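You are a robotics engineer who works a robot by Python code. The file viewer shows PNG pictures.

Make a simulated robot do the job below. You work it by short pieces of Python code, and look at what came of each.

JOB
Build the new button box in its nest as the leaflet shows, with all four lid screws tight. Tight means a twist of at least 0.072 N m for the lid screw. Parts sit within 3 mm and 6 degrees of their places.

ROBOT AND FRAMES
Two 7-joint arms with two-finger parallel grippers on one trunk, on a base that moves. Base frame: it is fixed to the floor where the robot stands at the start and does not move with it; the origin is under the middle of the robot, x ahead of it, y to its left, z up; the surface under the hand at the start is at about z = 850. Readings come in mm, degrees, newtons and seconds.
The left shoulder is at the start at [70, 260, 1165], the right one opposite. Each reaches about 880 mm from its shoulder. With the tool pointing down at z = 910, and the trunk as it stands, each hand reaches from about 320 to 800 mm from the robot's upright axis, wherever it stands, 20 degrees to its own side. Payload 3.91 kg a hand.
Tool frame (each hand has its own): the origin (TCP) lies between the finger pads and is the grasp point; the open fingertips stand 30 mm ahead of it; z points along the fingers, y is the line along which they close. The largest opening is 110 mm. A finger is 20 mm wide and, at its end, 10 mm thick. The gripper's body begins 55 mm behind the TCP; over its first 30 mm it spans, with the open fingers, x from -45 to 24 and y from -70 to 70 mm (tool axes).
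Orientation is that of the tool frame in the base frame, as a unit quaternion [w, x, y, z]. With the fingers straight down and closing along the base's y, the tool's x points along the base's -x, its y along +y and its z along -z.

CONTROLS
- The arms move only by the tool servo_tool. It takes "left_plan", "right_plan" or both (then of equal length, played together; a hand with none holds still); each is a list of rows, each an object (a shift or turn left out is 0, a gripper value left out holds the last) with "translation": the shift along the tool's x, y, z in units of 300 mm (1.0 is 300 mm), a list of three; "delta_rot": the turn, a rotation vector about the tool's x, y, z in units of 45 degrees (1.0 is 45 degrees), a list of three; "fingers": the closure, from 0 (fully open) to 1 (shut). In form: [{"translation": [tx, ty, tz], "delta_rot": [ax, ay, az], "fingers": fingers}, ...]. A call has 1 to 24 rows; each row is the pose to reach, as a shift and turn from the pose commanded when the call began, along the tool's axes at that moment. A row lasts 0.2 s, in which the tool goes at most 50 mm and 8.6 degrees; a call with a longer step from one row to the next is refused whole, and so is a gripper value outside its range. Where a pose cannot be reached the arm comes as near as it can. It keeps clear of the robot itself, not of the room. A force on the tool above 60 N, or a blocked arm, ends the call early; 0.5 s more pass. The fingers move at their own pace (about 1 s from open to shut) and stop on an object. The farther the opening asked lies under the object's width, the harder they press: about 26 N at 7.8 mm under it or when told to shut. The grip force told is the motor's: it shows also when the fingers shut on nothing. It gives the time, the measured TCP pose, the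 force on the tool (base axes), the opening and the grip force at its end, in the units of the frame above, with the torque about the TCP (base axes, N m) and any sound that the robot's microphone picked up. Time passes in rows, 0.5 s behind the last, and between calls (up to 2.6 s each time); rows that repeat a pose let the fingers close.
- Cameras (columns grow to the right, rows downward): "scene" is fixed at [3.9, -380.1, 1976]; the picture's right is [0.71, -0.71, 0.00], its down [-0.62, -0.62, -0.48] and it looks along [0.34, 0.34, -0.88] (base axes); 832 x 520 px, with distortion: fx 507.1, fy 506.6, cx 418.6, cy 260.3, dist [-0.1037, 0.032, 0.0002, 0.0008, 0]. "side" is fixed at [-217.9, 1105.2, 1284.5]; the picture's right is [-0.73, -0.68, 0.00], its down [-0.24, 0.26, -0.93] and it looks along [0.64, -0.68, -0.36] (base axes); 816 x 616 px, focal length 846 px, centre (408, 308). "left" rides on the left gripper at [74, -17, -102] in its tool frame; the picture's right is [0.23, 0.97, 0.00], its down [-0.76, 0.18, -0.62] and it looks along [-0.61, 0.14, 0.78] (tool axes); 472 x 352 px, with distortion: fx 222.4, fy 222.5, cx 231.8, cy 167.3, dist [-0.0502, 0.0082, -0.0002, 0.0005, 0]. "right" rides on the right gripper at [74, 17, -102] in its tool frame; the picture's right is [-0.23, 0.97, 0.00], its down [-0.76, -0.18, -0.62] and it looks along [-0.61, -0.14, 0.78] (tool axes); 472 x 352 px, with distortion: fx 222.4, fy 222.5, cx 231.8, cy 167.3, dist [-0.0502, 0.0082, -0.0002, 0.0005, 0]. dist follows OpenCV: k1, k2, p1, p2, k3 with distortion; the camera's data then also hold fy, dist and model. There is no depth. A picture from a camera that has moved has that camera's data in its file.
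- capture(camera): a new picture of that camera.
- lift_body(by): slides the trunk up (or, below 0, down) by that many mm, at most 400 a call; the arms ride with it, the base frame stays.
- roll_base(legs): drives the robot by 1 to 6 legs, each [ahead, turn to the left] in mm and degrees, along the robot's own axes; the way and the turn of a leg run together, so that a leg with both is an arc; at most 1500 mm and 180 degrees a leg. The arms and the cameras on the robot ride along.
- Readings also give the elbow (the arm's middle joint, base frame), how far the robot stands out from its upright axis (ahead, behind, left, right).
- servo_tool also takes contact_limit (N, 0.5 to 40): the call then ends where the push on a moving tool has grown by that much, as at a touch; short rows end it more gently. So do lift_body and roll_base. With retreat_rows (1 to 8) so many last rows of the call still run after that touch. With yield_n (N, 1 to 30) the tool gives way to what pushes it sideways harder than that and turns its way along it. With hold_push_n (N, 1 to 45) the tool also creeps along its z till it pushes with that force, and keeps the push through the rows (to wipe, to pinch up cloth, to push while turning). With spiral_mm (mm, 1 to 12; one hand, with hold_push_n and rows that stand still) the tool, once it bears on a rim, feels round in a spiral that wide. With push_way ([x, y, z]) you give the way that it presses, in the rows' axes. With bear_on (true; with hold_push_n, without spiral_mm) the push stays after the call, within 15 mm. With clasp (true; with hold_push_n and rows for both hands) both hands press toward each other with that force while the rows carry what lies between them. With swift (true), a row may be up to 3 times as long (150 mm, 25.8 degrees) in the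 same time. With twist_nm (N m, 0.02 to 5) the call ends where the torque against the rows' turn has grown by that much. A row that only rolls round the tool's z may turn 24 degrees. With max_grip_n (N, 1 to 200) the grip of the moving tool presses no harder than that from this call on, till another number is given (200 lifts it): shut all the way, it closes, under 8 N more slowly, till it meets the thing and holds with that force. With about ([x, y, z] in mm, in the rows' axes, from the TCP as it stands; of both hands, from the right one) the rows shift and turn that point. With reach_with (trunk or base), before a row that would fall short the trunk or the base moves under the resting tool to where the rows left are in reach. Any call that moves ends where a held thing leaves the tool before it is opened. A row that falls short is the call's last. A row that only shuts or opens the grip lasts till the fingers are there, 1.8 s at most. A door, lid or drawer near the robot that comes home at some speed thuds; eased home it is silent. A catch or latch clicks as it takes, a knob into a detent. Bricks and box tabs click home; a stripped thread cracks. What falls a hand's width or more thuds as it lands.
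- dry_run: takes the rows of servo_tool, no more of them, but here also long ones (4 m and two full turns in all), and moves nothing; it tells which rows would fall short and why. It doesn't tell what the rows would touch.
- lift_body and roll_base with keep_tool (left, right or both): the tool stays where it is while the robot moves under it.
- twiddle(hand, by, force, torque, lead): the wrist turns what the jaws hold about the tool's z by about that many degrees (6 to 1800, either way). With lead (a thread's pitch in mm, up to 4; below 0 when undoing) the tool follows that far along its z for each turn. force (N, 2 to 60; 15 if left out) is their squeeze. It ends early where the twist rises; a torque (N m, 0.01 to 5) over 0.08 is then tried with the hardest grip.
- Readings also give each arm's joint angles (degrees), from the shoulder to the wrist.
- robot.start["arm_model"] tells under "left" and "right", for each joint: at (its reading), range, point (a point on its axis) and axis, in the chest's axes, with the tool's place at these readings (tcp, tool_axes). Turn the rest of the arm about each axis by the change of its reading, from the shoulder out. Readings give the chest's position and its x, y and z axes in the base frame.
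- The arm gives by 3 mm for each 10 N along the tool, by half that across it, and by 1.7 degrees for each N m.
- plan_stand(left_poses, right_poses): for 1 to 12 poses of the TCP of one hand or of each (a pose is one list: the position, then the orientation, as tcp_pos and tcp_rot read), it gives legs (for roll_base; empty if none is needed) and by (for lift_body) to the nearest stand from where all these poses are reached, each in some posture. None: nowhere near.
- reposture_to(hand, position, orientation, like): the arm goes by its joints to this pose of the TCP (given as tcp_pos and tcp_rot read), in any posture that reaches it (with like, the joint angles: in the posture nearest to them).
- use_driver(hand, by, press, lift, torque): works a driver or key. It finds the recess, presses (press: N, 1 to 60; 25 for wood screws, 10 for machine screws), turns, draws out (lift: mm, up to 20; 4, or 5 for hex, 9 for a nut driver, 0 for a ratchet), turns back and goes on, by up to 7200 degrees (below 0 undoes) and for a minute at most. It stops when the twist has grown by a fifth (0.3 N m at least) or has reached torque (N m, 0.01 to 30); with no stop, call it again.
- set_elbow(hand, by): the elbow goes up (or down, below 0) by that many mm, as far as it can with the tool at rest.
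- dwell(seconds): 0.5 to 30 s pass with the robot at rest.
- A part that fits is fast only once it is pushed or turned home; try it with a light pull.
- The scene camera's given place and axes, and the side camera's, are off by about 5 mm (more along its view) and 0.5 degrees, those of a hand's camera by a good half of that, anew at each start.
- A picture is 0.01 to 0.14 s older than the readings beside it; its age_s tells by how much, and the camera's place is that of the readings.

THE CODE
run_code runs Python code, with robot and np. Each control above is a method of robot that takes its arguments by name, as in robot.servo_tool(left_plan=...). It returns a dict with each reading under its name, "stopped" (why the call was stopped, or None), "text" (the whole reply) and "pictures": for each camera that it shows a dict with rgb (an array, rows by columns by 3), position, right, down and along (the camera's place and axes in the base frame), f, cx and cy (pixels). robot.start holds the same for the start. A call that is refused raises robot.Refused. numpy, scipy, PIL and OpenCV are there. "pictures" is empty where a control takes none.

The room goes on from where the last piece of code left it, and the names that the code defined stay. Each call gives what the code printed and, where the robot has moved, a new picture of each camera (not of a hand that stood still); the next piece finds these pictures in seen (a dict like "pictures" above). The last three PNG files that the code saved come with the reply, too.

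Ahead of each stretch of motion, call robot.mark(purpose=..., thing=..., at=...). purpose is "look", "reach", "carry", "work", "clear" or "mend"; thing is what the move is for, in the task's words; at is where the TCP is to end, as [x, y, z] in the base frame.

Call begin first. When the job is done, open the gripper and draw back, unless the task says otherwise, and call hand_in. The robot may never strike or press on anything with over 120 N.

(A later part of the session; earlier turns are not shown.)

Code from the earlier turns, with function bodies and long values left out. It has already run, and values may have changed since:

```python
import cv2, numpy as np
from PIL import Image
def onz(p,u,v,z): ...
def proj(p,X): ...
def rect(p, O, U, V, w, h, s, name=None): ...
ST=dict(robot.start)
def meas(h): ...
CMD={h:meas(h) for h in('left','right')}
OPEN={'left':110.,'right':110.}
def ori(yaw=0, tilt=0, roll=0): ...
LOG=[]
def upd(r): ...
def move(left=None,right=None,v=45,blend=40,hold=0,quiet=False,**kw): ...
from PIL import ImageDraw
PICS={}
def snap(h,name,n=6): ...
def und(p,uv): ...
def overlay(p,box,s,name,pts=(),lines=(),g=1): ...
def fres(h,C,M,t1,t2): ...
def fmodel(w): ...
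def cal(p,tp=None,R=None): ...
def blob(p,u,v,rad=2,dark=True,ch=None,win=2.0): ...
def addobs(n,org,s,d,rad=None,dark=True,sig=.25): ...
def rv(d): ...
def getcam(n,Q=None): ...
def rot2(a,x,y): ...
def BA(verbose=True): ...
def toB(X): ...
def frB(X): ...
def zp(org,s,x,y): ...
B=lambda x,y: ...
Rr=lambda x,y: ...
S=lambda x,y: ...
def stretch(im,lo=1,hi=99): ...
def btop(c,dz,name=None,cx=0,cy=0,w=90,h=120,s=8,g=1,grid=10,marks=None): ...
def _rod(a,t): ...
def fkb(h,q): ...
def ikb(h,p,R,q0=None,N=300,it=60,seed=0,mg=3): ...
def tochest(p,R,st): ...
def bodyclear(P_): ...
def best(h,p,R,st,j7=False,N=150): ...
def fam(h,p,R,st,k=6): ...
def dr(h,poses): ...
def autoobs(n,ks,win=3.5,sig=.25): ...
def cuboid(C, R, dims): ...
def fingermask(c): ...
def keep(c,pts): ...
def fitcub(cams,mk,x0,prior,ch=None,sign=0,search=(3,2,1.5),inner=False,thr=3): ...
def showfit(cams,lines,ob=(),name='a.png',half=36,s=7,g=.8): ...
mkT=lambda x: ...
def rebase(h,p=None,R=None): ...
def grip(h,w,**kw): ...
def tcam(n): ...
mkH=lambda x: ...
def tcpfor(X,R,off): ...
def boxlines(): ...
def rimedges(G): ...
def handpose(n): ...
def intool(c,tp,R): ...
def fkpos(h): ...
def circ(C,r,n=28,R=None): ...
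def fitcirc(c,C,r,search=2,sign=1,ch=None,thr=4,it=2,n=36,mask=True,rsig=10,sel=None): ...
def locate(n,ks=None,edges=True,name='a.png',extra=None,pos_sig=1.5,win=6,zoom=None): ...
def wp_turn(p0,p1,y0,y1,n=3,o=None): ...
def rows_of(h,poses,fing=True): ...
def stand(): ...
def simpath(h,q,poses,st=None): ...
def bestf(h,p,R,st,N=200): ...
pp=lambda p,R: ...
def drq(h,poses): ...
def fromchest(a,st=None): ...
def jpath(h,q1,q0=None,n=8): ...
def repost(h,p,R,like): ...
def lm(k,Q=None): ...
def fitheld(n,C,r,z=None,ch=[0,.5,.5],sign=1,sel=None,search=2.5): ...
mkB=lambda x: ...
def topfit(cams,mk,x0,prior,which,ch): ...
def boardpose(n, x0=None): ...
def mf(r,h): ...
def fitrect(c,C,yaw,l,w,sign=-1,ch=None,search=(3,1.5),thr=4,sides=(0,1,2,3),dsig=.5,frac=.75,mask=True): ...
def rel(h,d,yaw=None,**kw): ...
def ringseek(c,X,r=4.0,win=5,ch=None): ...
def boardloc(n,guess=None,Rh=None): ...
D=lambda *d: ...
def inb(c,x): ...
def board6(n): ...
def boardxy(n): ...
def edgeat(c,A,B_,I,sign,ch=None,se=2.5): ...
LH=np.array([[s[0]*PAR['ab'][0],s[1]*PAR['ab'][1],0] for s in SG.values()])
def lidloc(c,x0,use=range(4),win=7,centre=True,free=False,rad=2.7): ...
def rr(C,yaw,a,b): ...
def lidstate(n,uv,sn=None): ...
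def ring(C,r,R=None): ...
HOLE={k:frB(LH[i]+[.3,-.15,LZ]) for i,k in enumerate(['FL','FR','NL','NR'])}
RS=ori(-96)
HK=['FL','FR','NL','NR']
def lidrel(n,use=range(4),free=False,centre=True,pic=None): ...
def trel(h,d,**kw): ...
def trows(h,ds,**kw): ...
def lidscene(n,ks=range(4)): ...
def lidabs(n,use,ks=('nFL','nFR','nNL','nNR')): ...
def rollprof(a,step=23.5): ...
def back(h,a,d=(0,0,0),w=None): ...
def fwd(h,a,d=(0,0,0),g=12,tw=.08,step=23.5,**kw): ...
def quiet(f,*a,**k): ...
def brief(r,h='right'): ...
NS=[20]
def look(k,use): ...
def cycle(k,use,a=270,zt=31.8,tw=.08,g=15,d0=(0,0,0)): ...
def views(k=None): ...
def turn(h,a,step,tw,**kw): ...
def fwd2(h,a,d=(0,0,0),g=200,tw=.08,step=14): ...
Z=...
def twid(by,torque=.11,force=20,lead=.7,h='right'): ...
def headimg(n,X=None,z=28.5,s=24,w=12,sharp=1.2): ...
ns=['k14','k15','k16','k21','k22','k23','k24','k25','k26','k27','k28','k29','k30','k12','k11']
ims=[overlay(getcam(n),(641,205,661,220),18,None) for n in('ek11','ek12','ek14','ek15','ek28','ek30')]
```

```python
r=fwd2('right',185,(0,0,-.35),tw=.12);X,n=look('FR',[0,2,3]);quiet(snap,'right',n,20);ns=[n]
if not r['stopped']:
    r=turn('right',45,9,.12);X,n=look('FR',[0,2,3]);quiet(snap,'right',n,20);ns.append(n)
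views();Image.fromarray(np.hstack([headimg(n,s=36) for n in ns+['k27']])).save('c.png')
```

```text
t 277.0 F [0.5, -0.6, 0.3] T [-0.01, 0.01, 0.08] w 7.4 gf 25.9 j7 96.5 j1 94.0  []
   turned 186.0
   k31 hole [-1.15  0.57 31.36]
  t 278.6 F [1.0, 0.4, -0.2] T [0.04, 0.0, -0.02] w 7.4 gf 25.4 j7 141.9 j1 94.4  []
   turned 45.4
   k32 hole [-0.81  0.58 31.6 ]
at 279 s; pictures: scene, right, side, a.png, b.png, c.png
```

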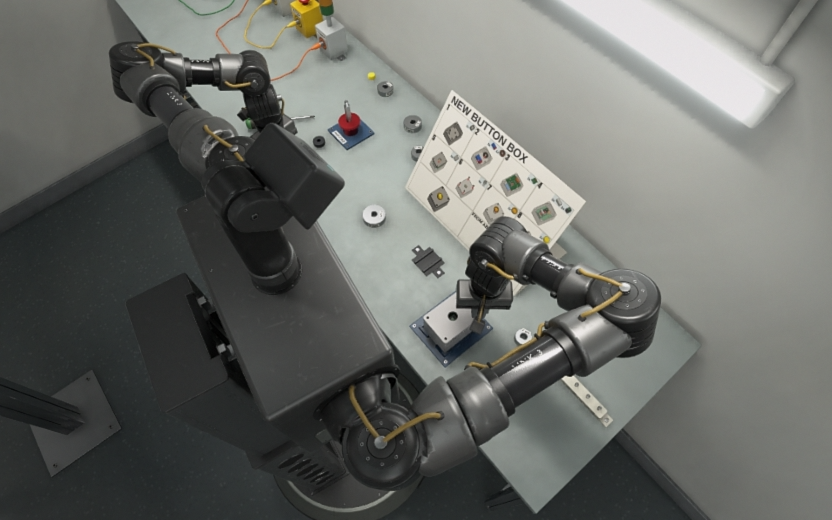

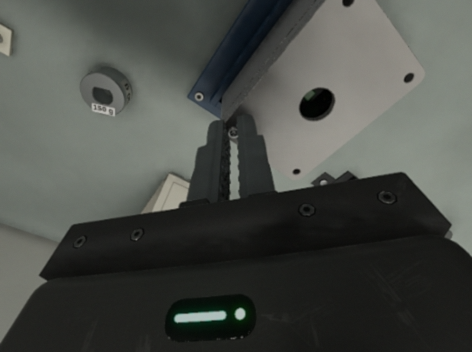

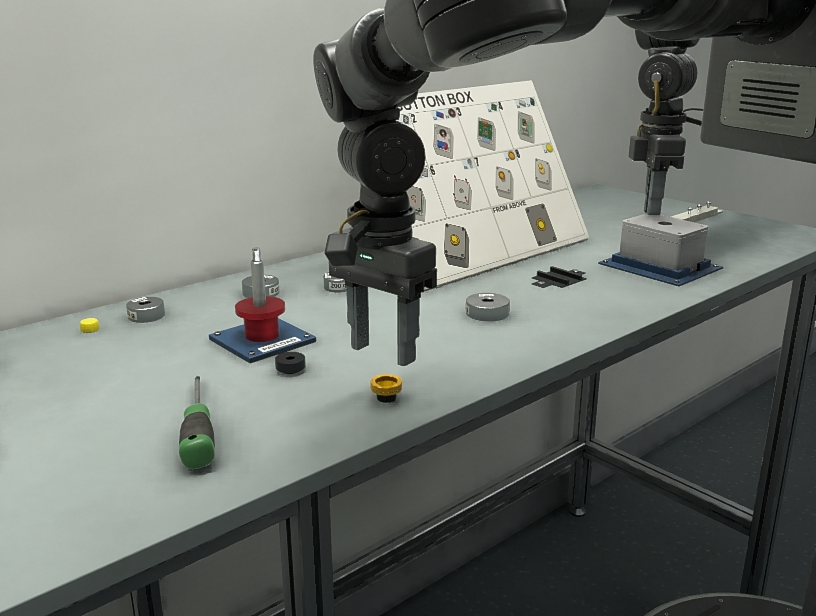

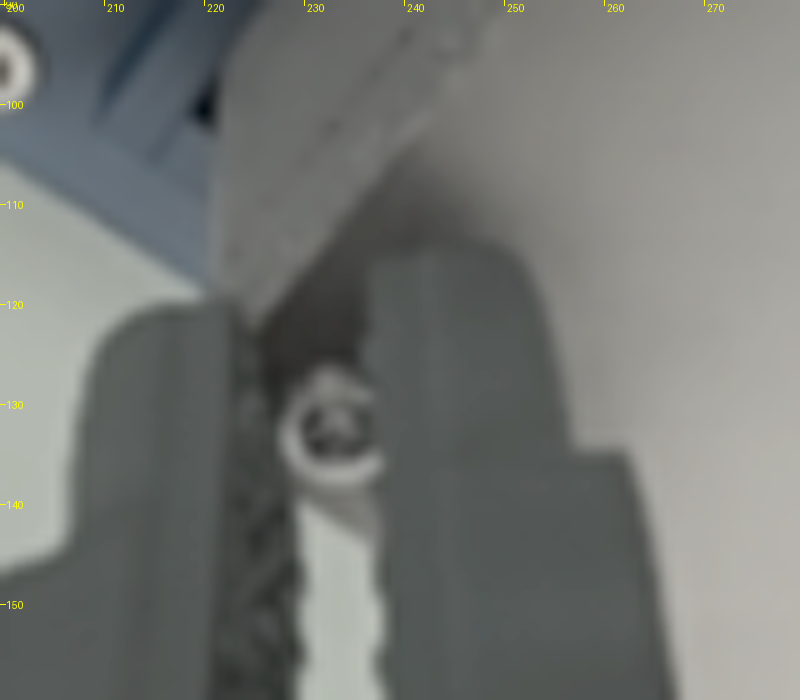

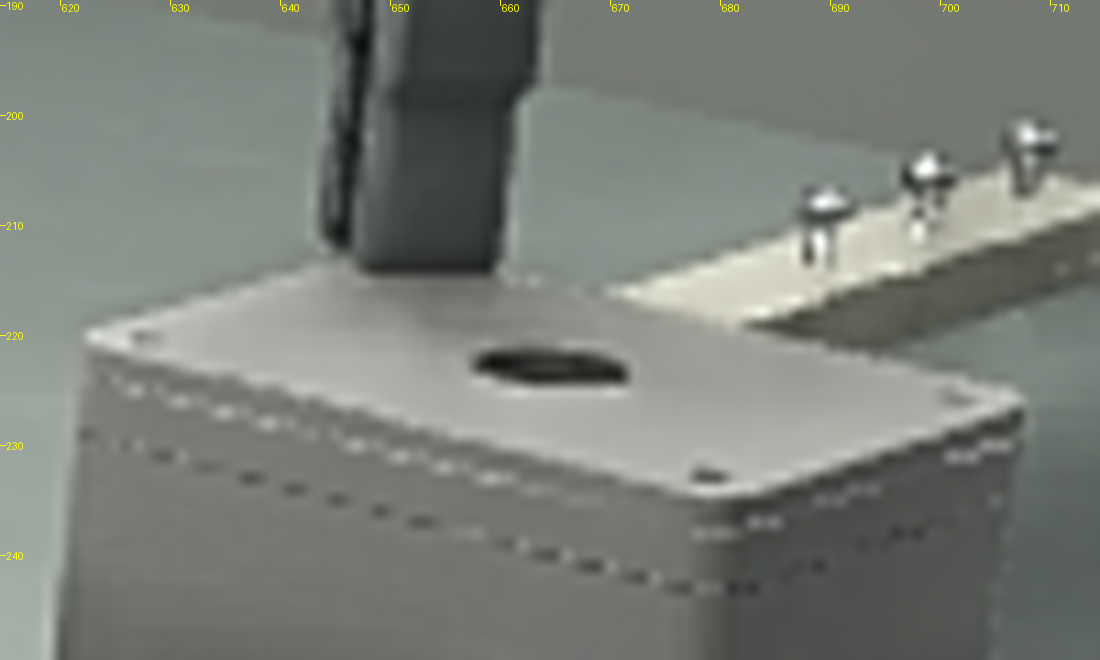

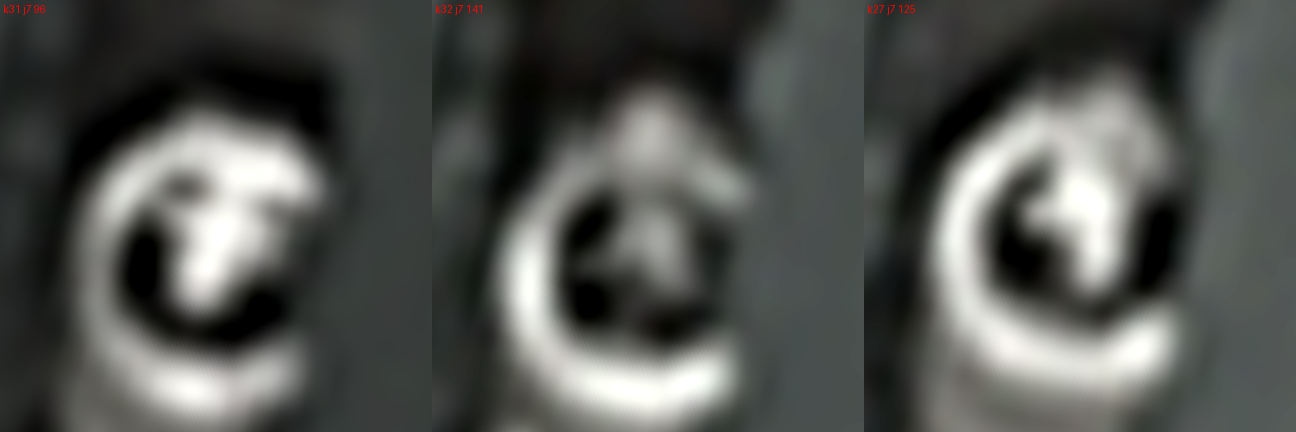

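```python
for n,uvs in (('k1',[(231.2,118.5),(241.3,156.5),(249.5,186.5)]),('k3',[(231.5,132.5),(241.7,170.9)])):
    c=getcam(n)
    for z in (873,874,875): print(n,z,[onz(c,*uv,z)[:2].round(2).tolist() for uv in uvs])
ct=tcam('k9');print(onz(ct,232.5,132.3,25),onz(ct,232.5,132.3,26))
print(CMD['right'][0],meas('right')[0],fkpos('right'))
```

```text
k1 873 [[457.12, -388.67], [453.6, -422.79], [450.32, -456.78]]
k1 874 [[457.29, -388.21], [453.8, -422.09], [450.54, -455.85]]
k1 875 [[457.46, -387.75], [453.99, -421.4], [450.75, -454.91]]
k3 873 [[457.36, -388.76], [453.57, -422.56]]
k3 874 [[457.55, -388.23], [453.79, -421.76]]
k3 875 [[457.75, -387.69], [454.02, -420.97]]
[ 0.85 -0.1  25.  ] [ 0.3  -0.23 26.  ]
[ 406.8  -164.4   954.05] [ 405.5 -163.8  952.4] [ 404.76 -165.39  953.49]
at 279 s; pictures: none, as the robot has not moved
```

```python
SCR=[np.array(v) for v in ([457.6,-387.7,875],[454.0,-421.2,875],[450.7,-454.9,875],[447.3,-488.5,875])]
def yawof(R): x=R.apply([-1,0,0]);return np.degrees(np.arctan2(x[1],x[0]))
def toscrew(i,y0):
    p,R=CMD['right'];S=SCR[i]
    robot.mark(purpose='clear',thing='lid screw',at=(p+[0,0,20]).tolist())
    r=quiet(grip,'right',22);brief(r)
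    robot.mark(purpose='reach',thing='lid screw',at=(S+[0,0,26.5]).tolist())
    y0=y0+((yawof(R)-y0+180)%360-180)
    mid=(p+S)/2;mid[2]=p[2]+18
    W=[(p+[0,0,20],ori(y0+10),22),(mid,ori((y0-96)/2),22),(S+[0,0,58],ori(-99),22),(S+[0,0,30],RS,22)]
    r=move(right=W,v=46,blend=25);return r
r=toscrew(1,-314)
def scrlook():
    NS[0]+=1;n='k%d'%NS[0];quiet(snap,'right',n,12);ct=tcam(n);z=(meas('right')[0][2]+fkpos('right')[2])/2-875;print(n,'z',z,fkpos('right'))
    overlay(ct,(195,60,275,190),8,'a.png',g=.6,lines=[ring([0,.2,z],4),ring([0,.2,z+11.5],2.7)]);return n,ct,z
n,ct,z=scrlook()
```

```text
t 279.2 F [0.5, 0.1, -0.4] T [-0.02, 0.02, -0.01] w 22.4 gf 0.0 j7 142.0 j1 94.3  ['right_mean force: [0.27, 0.76, -0.27]']
t 286.0 stopped: None
  right pos [ 454.3 -422.5  904.3] err [ 0.3 -1.3 -0.7] rerr [0.18 0.32 0.16] F [0.6, -0.3, -0.5] T [0.0, 0.02, 0.01] w 22.4 gf 0.1 
    J [95.3, 35.7, -125.7, 100.9, -57.3, -1.2, -125.2]
  > right joints allow a turn about the tool's z of: [300.0, -50.0]
k33 z 28.59607734367887 [ 454.55 -422.78  902.89]
at 286 s; pictures: scene, right, side, a.png
```

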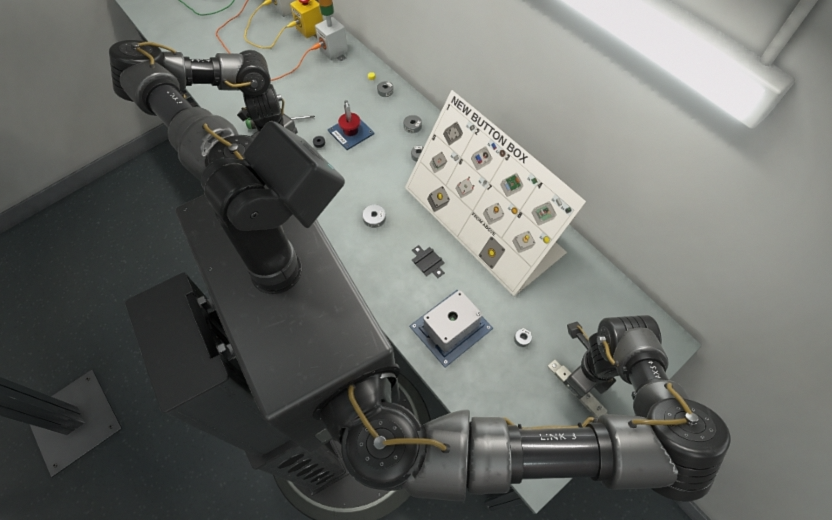

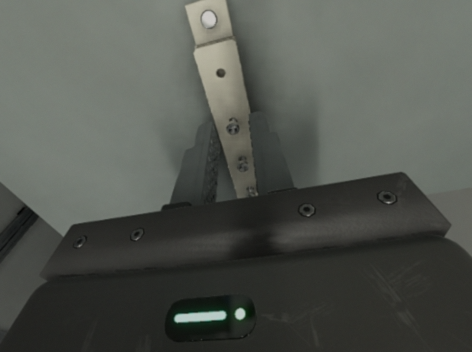

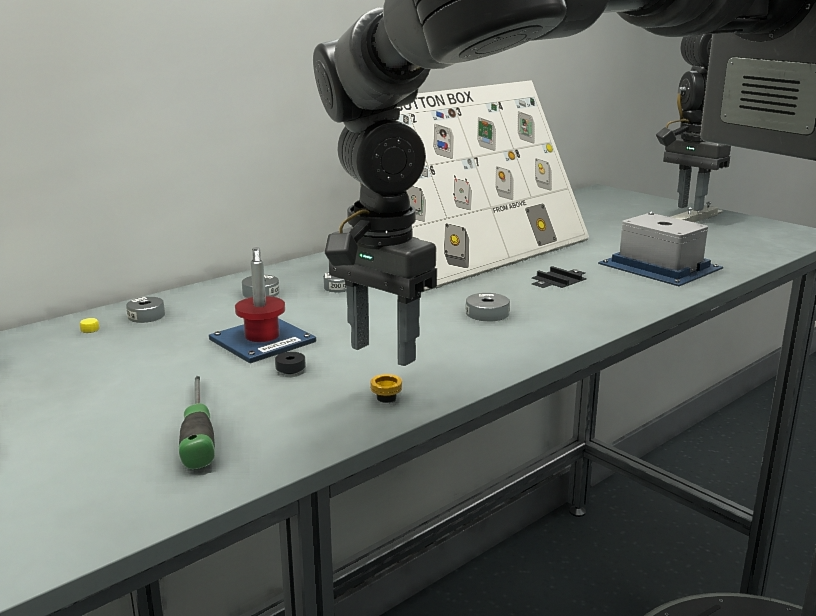

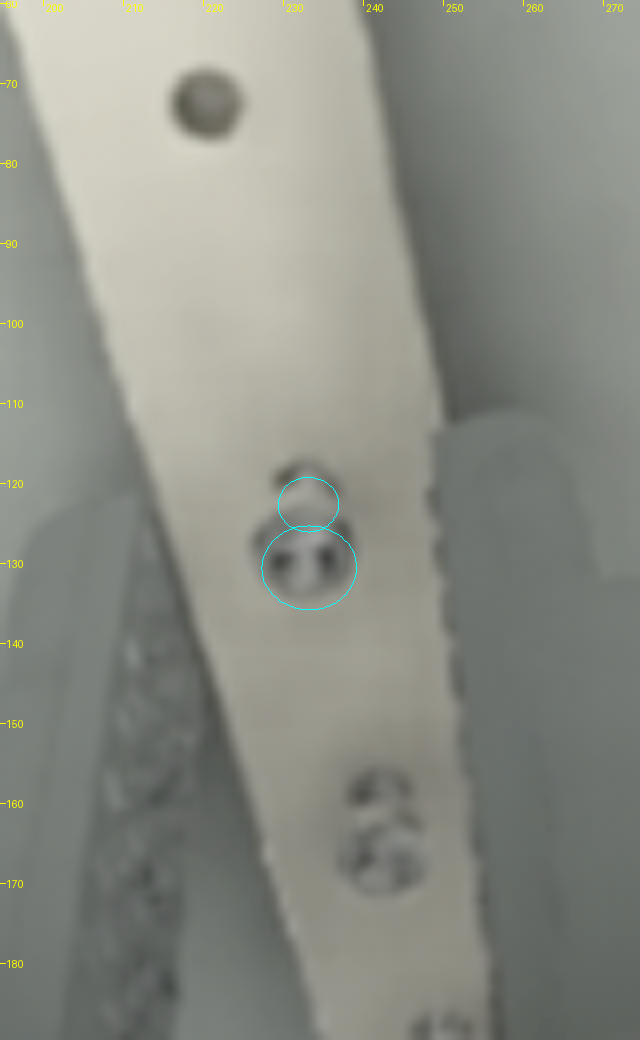

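```python
for zz in (28.6,29.3,30): print(zz,onz(ct,232.7,128.9,zz),onz(ct,232.7,120.7,zz+11.5),onz(ct,220.5,72.6,zz+11.5),onz(ct,242,158.7,zz+11.5))
def pick(d):
    r=quiet(trows,'right',[(*d,0,15),(*d,0,0)],max_grip_n=20);brief(r);return scrlook()
n,ct,z=pick((.55,-.3,2.8))
```

```text
28.6 [ 1.35  0.16 28.6 ] [ 1.59  0.25 40.1 ] [35.41  0.28 40.1 ] [-32.7   -0.03  40.1 ]
29.3 [ 0.98  0.07 29.3 ] [ 1.24  0.17 40.8 ] [35.23  0.21 40.8 ] [-33.21  -0.11  40.8 ]
30 [ 0.6  -0.01 30.  ] [ 0.9   0.09 41.5 ] [35.06  0.13 41.5 ] [-33.72  -0.19  41.5 ]
  t 287.0 F [-0.5, -0.6, 0.2] T [0.02, 0.03, 0.02] w 8.4 gf 19.0 j7 -125.6 j1 94.1  []
k34 z 26.30297715728068 [ 454.55 -421.9   901.71]
at 287 s; pictures: scene, right, side, a.png
```

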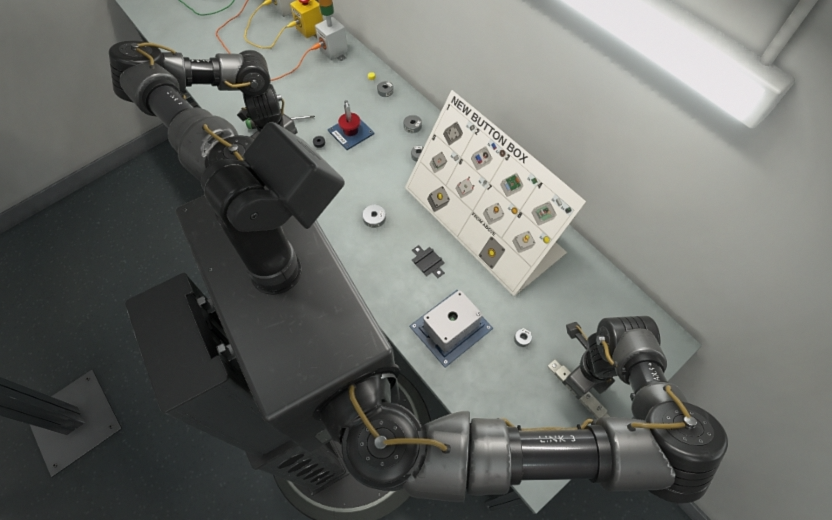

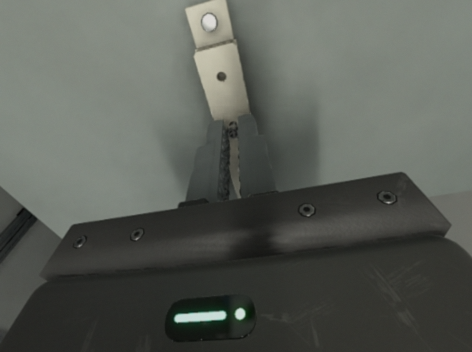

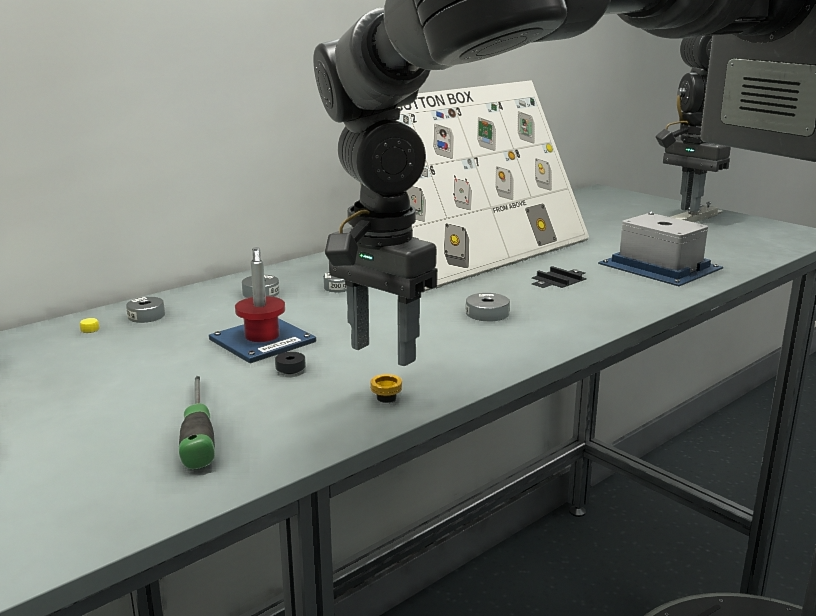

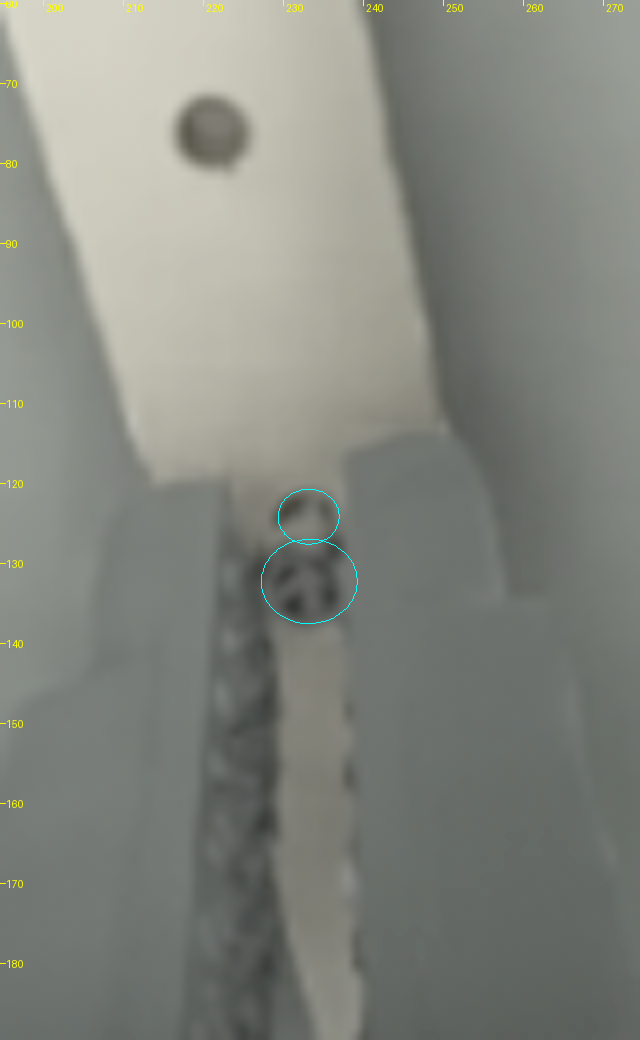

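```python
quiet(snap,'scene','sk34',10);s=getcam('sk34');hs=lidscene('sk34');print(hs)
for i,k in enumerate(HK): HOLE[k]=frB(LH[i]+[*hs[i],16.0])
print(HOLE)
def wayto(k,yaw=-96,hz=55.6):
    p,R=CMD['right'];H=HOLE[k];m=p+(H-p)*.4;m[2]=982
    return [(p+[0,0,45],R),(m,ori((yaw-96)/2)),(H+[0,0,hz],ori(yaw))]
for k in ('NL','FL','NR'):
    W=wayto(k);H=HOLE[k]
    print(k,drq('right',W+[(H+[0,0,33],ori(y)) for y in(-96,-156,-216,-276,-306,-336)]))
```

```text
[[ 1.32 -0.85]
 [ 3.64 -0.27]
 [ 1.13  1.52]
 [-0.31  1.53]]
{'FL': array([ 413.27, -102.8 ,  921.7 ]), 'FR': array([ 409.54, -164.43,  921.7 ]), 'NL': array([321.22, -91.36, 921.7 ]), 'NR': array([ 313.7 , -153.19,  921.7 ])}
NL right hand would fall short: row 9 (row 9: joint 5, 7 at its end (1 is at the shoulder); short by 1.0 mm and 13.0 degrees; another posture of the arm reaches the last pose; with reach_with the robot looks for a place from which the rows are in reach)
FL every row is in reach
NR right hand would fall short: row 9 (row 9: joint 7 at its end (1 is at the shoulder); short by 0.0 mm and 11.0 degrees; the last pose is in reach with the trunk moved by -50.0 mm; with reach_with the robot looks for a place from which the rows are in reach)
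at 287 s; pictures: scene, side
```

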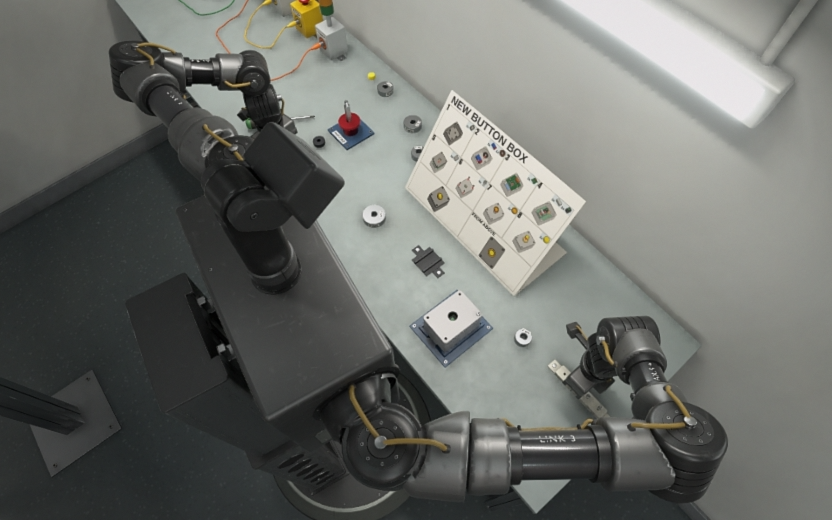

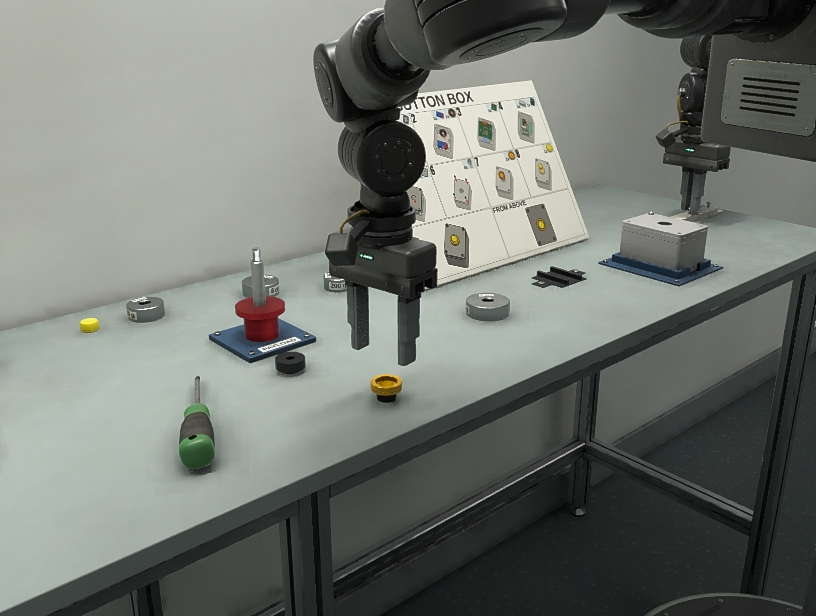

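```python
def lidrel(n,use=range(4),free=False,centre=True,pic=None):
    p=PICS[n];c=getcam(n);x,Rl=lidloc(c,LID0,use=use,rad=3.0,free=free,centre=centre)
    out={k:x[:3]+Rl.apply(LH[i]) for i,k in enumerate(HK)};out['C']=x[:3].copy();p['lid']=x
    if pic: overlay(c,(40,0,440,210),3,pic,lines=[ring(v,3) for v in out.values()]+[ring(out['C'],11.2)],g=.8)
    return {k:p['R'].inv().apply(v-p['tcp']) for k,v in out.items()},p['R'].inv()*Rl
LID0=np.array([363.6,-127.8,921.7,-6.8])
def holelook(k,use,tipz=48.6):
    NS[0]+=1;n='k%d'%NS[0];quiet(snap,'right',n,10);quiet(snap,'side','e'+n,4);o,Rl=lidrel(n,use=use,pic='c.png');print(n,'hole in tool',o[k])
    overlay(tcam(n),(205,95,265,150),14,'a.png',g=.7,pts=list(proj(tcam(n),[[0,.2,26.3],[0,.2,tipz]])),lines=[ring(o[k],3)])
    e=getcam('e'+n);u,v=proj(e,HOLE[k]-[0,0,2])[0].astype(int);overlay(e,(u-25,v-28,u+25,v+14),16,'b.png');return o[k]
robot.mark(purpose='carry',thing='lid screw',at=(HOLE['NL']+[0,0,34]).tolist())
r=move(right=wayto('NL',-86),v=38,blend=22)
X=holelook('NL',[0,2])
```

```text
t 290.1 stopped: None
  right pos [321.4 -90.4 977.7] err [0.18 0.96 0.4 ] rerr [0.24 0.09 0.13] F [-0.1, -0.5, 0.1] T [-0.03, -0.01, -0.02] w 8.4 gf 18.8 
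    J [98.9, -9.3, -108.8, 129.4, -68.6, -5.6, -62.2]
  > right joints allow a turn about the tool's z of: [230.0, -110.0]
 lid [ 365.08 -126.45  921.67   -6.72    0.01    0.  ] n 3 rms px 0.07 radii [ 2.7   2.82 11.09]
k35 hole in tool [-0.05  1.46 56.02]
at 290 s; pictures: scene, right, side, c.png, a.png, b.png
```

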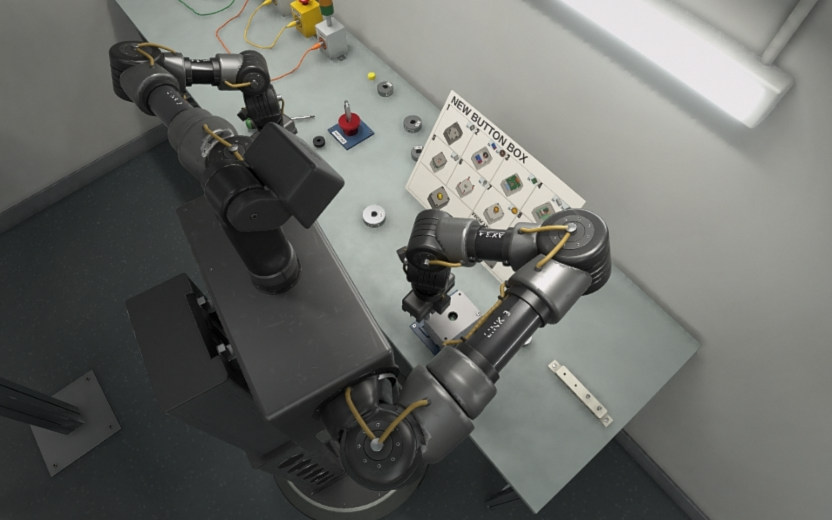

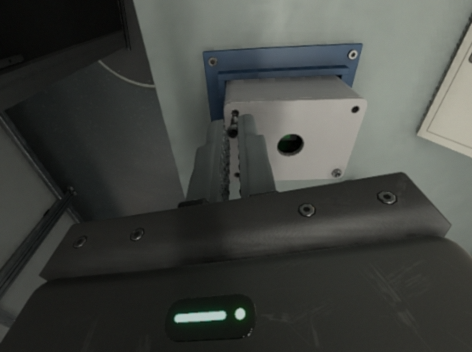

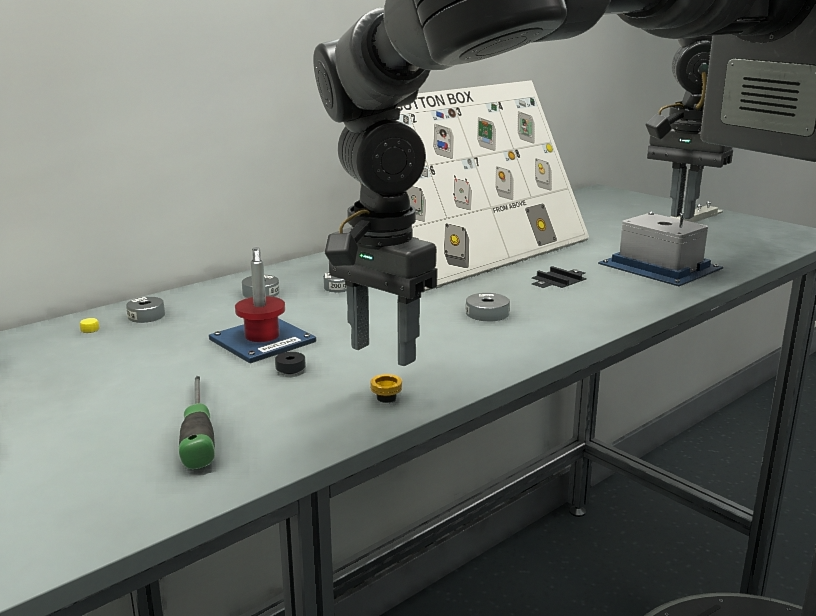

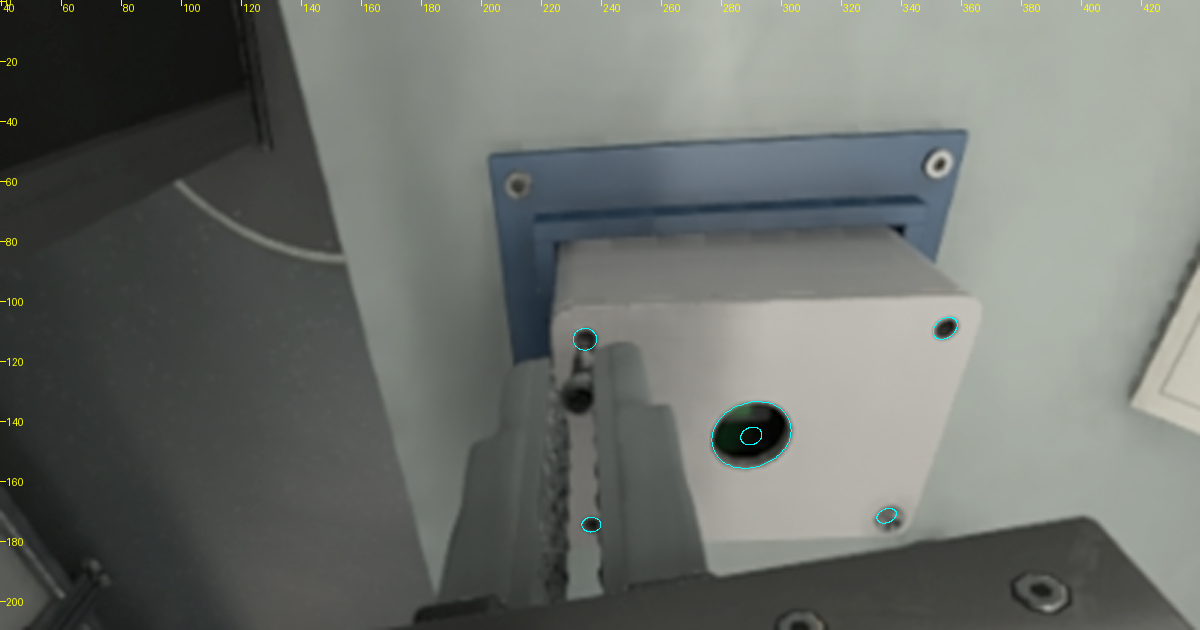

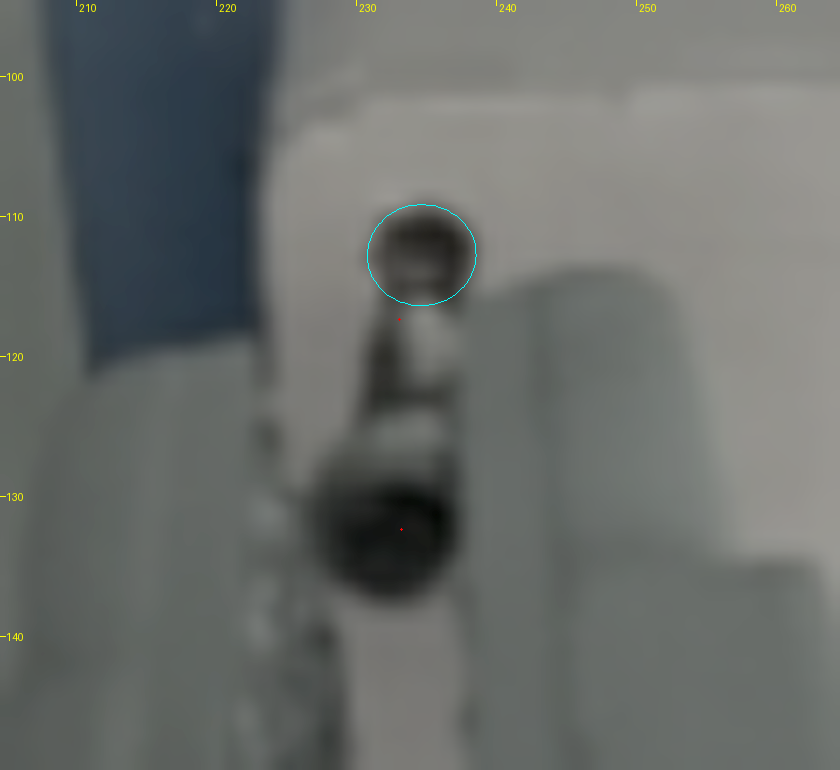

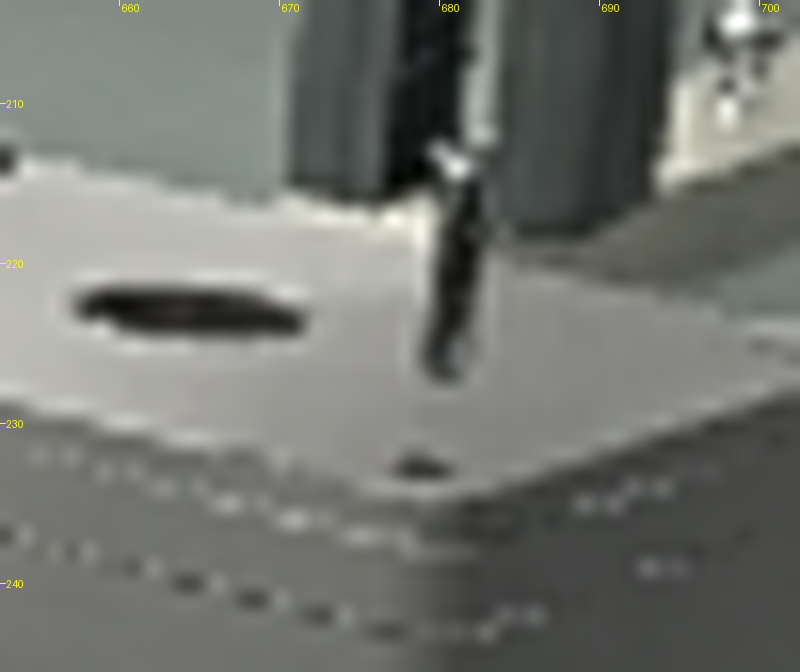

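```python
r=quiet(trows,'right',[(0.1,.5,3),(0.2,.8,6)]);brief(r)
X=holelook('NL',[0])
c=tcam('k%d'%NS[0]);c0=tcam('k35')
print(lidrel('k35',use=[0])[0]['NL'])
```

```text
t 290.8 F [-0.1, -0.7, 0.2] T [0.01, 0.04, -0.01] w 8.4 gf 19.0 j7 -63.0 j1 98.0  []
 lid [ 364.18 -126.37  921.15   -6.85    0.     -0.  ] n 2 rms px 0.0 radii [ 2.79 11.04]
k36 hole in tool [ 1.05  0.49 49.95]
 lid [ 364.88 -126.16  922.05   -6.81   -0.     -0.  ] n 2 rms px 0.0 radii [ 2.69 11.08]
[ 0.32  1.36 55.65]
at 291 s; pictures: scene, right, side, c.png, a.png, b.png
```

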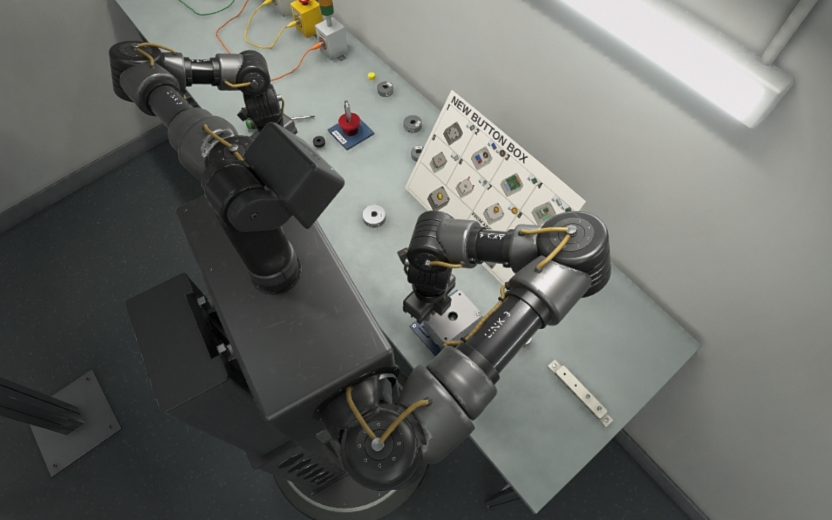

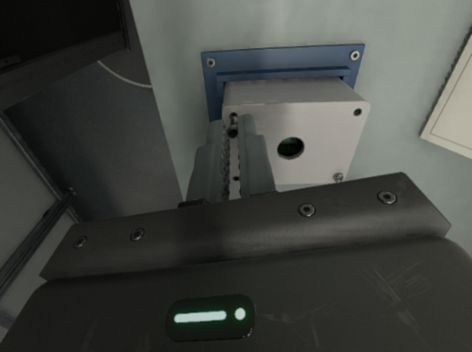

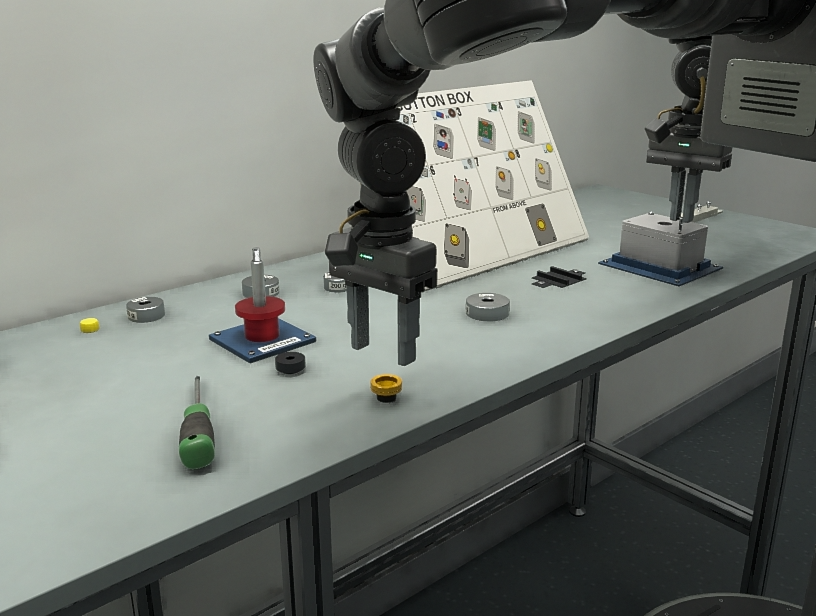

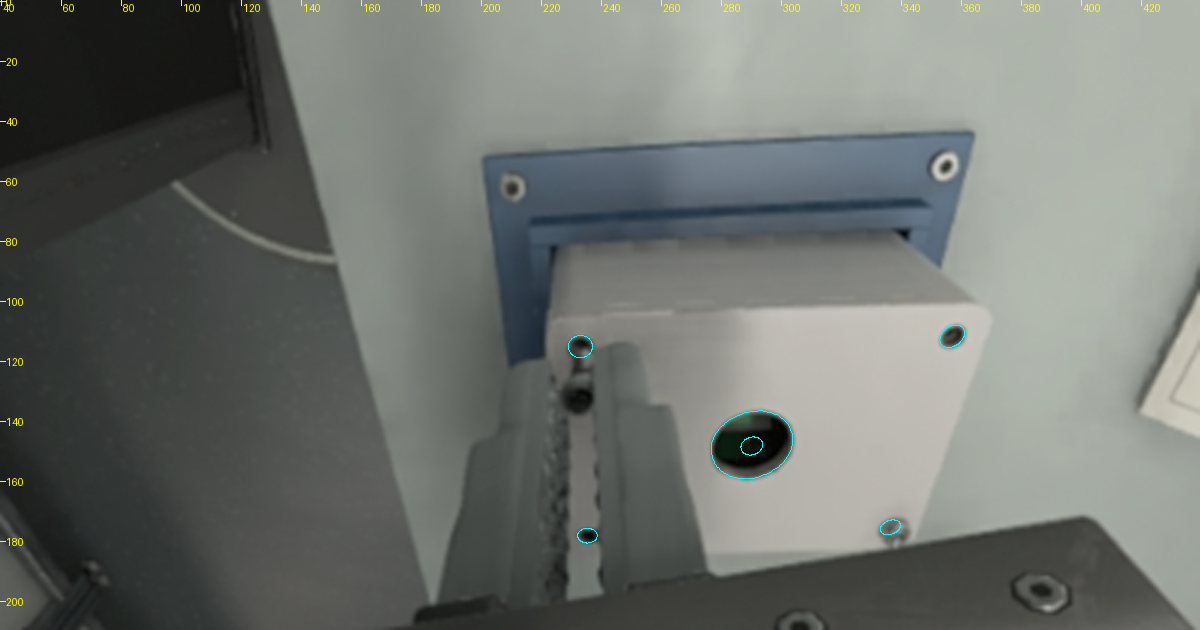

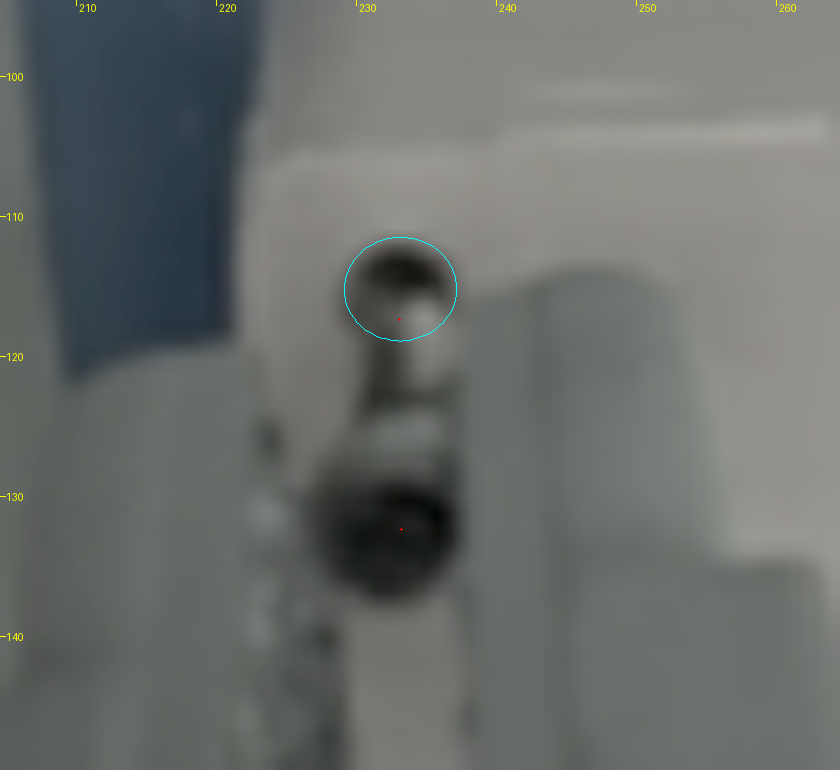

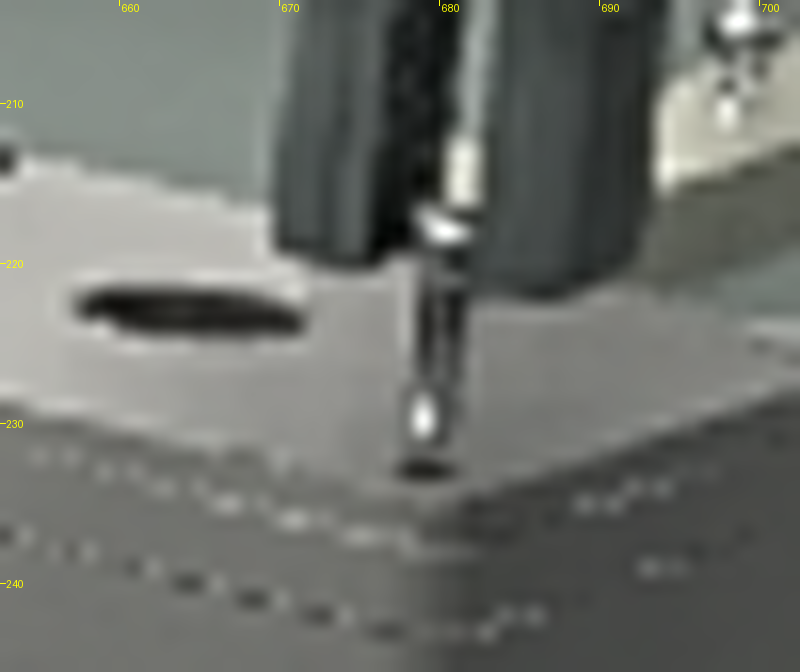

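```python
def insert(dx,dy,L=19.5):
    zs=[1.5,3,4.5,7,10,12.5,14.5,16,17.2,18.4,19.5];r=quiet(trows,'right',[(dx,dy,z*L/19.5) for z in zs],contact_limit=3);brief(r);return r
r=insert(.35,0)
X=holelook('NL',[0])
```

```text
t 293.6 F [-0.2, -0.7, 0.8] T [-0.01, 0.01, 0.02] w 8.4 gf 19.4 j7 -64.1 j1 95.6 stopped in row 11 (right hand): the force on the tool changed by as much as was asked; the commanded pose now lies on the row's line, as far along as the tool got []
 lid [ 363.06 -126.45  921.47   -6.11   -0.      0.  ] n 2 rms px 0.0 radii [ 2.85 11.16]
k37 hole in tool [ 0.47  0.36 32.33]
at 294 s; pictures: scene, right, side, c.png, a.png, b.png
```

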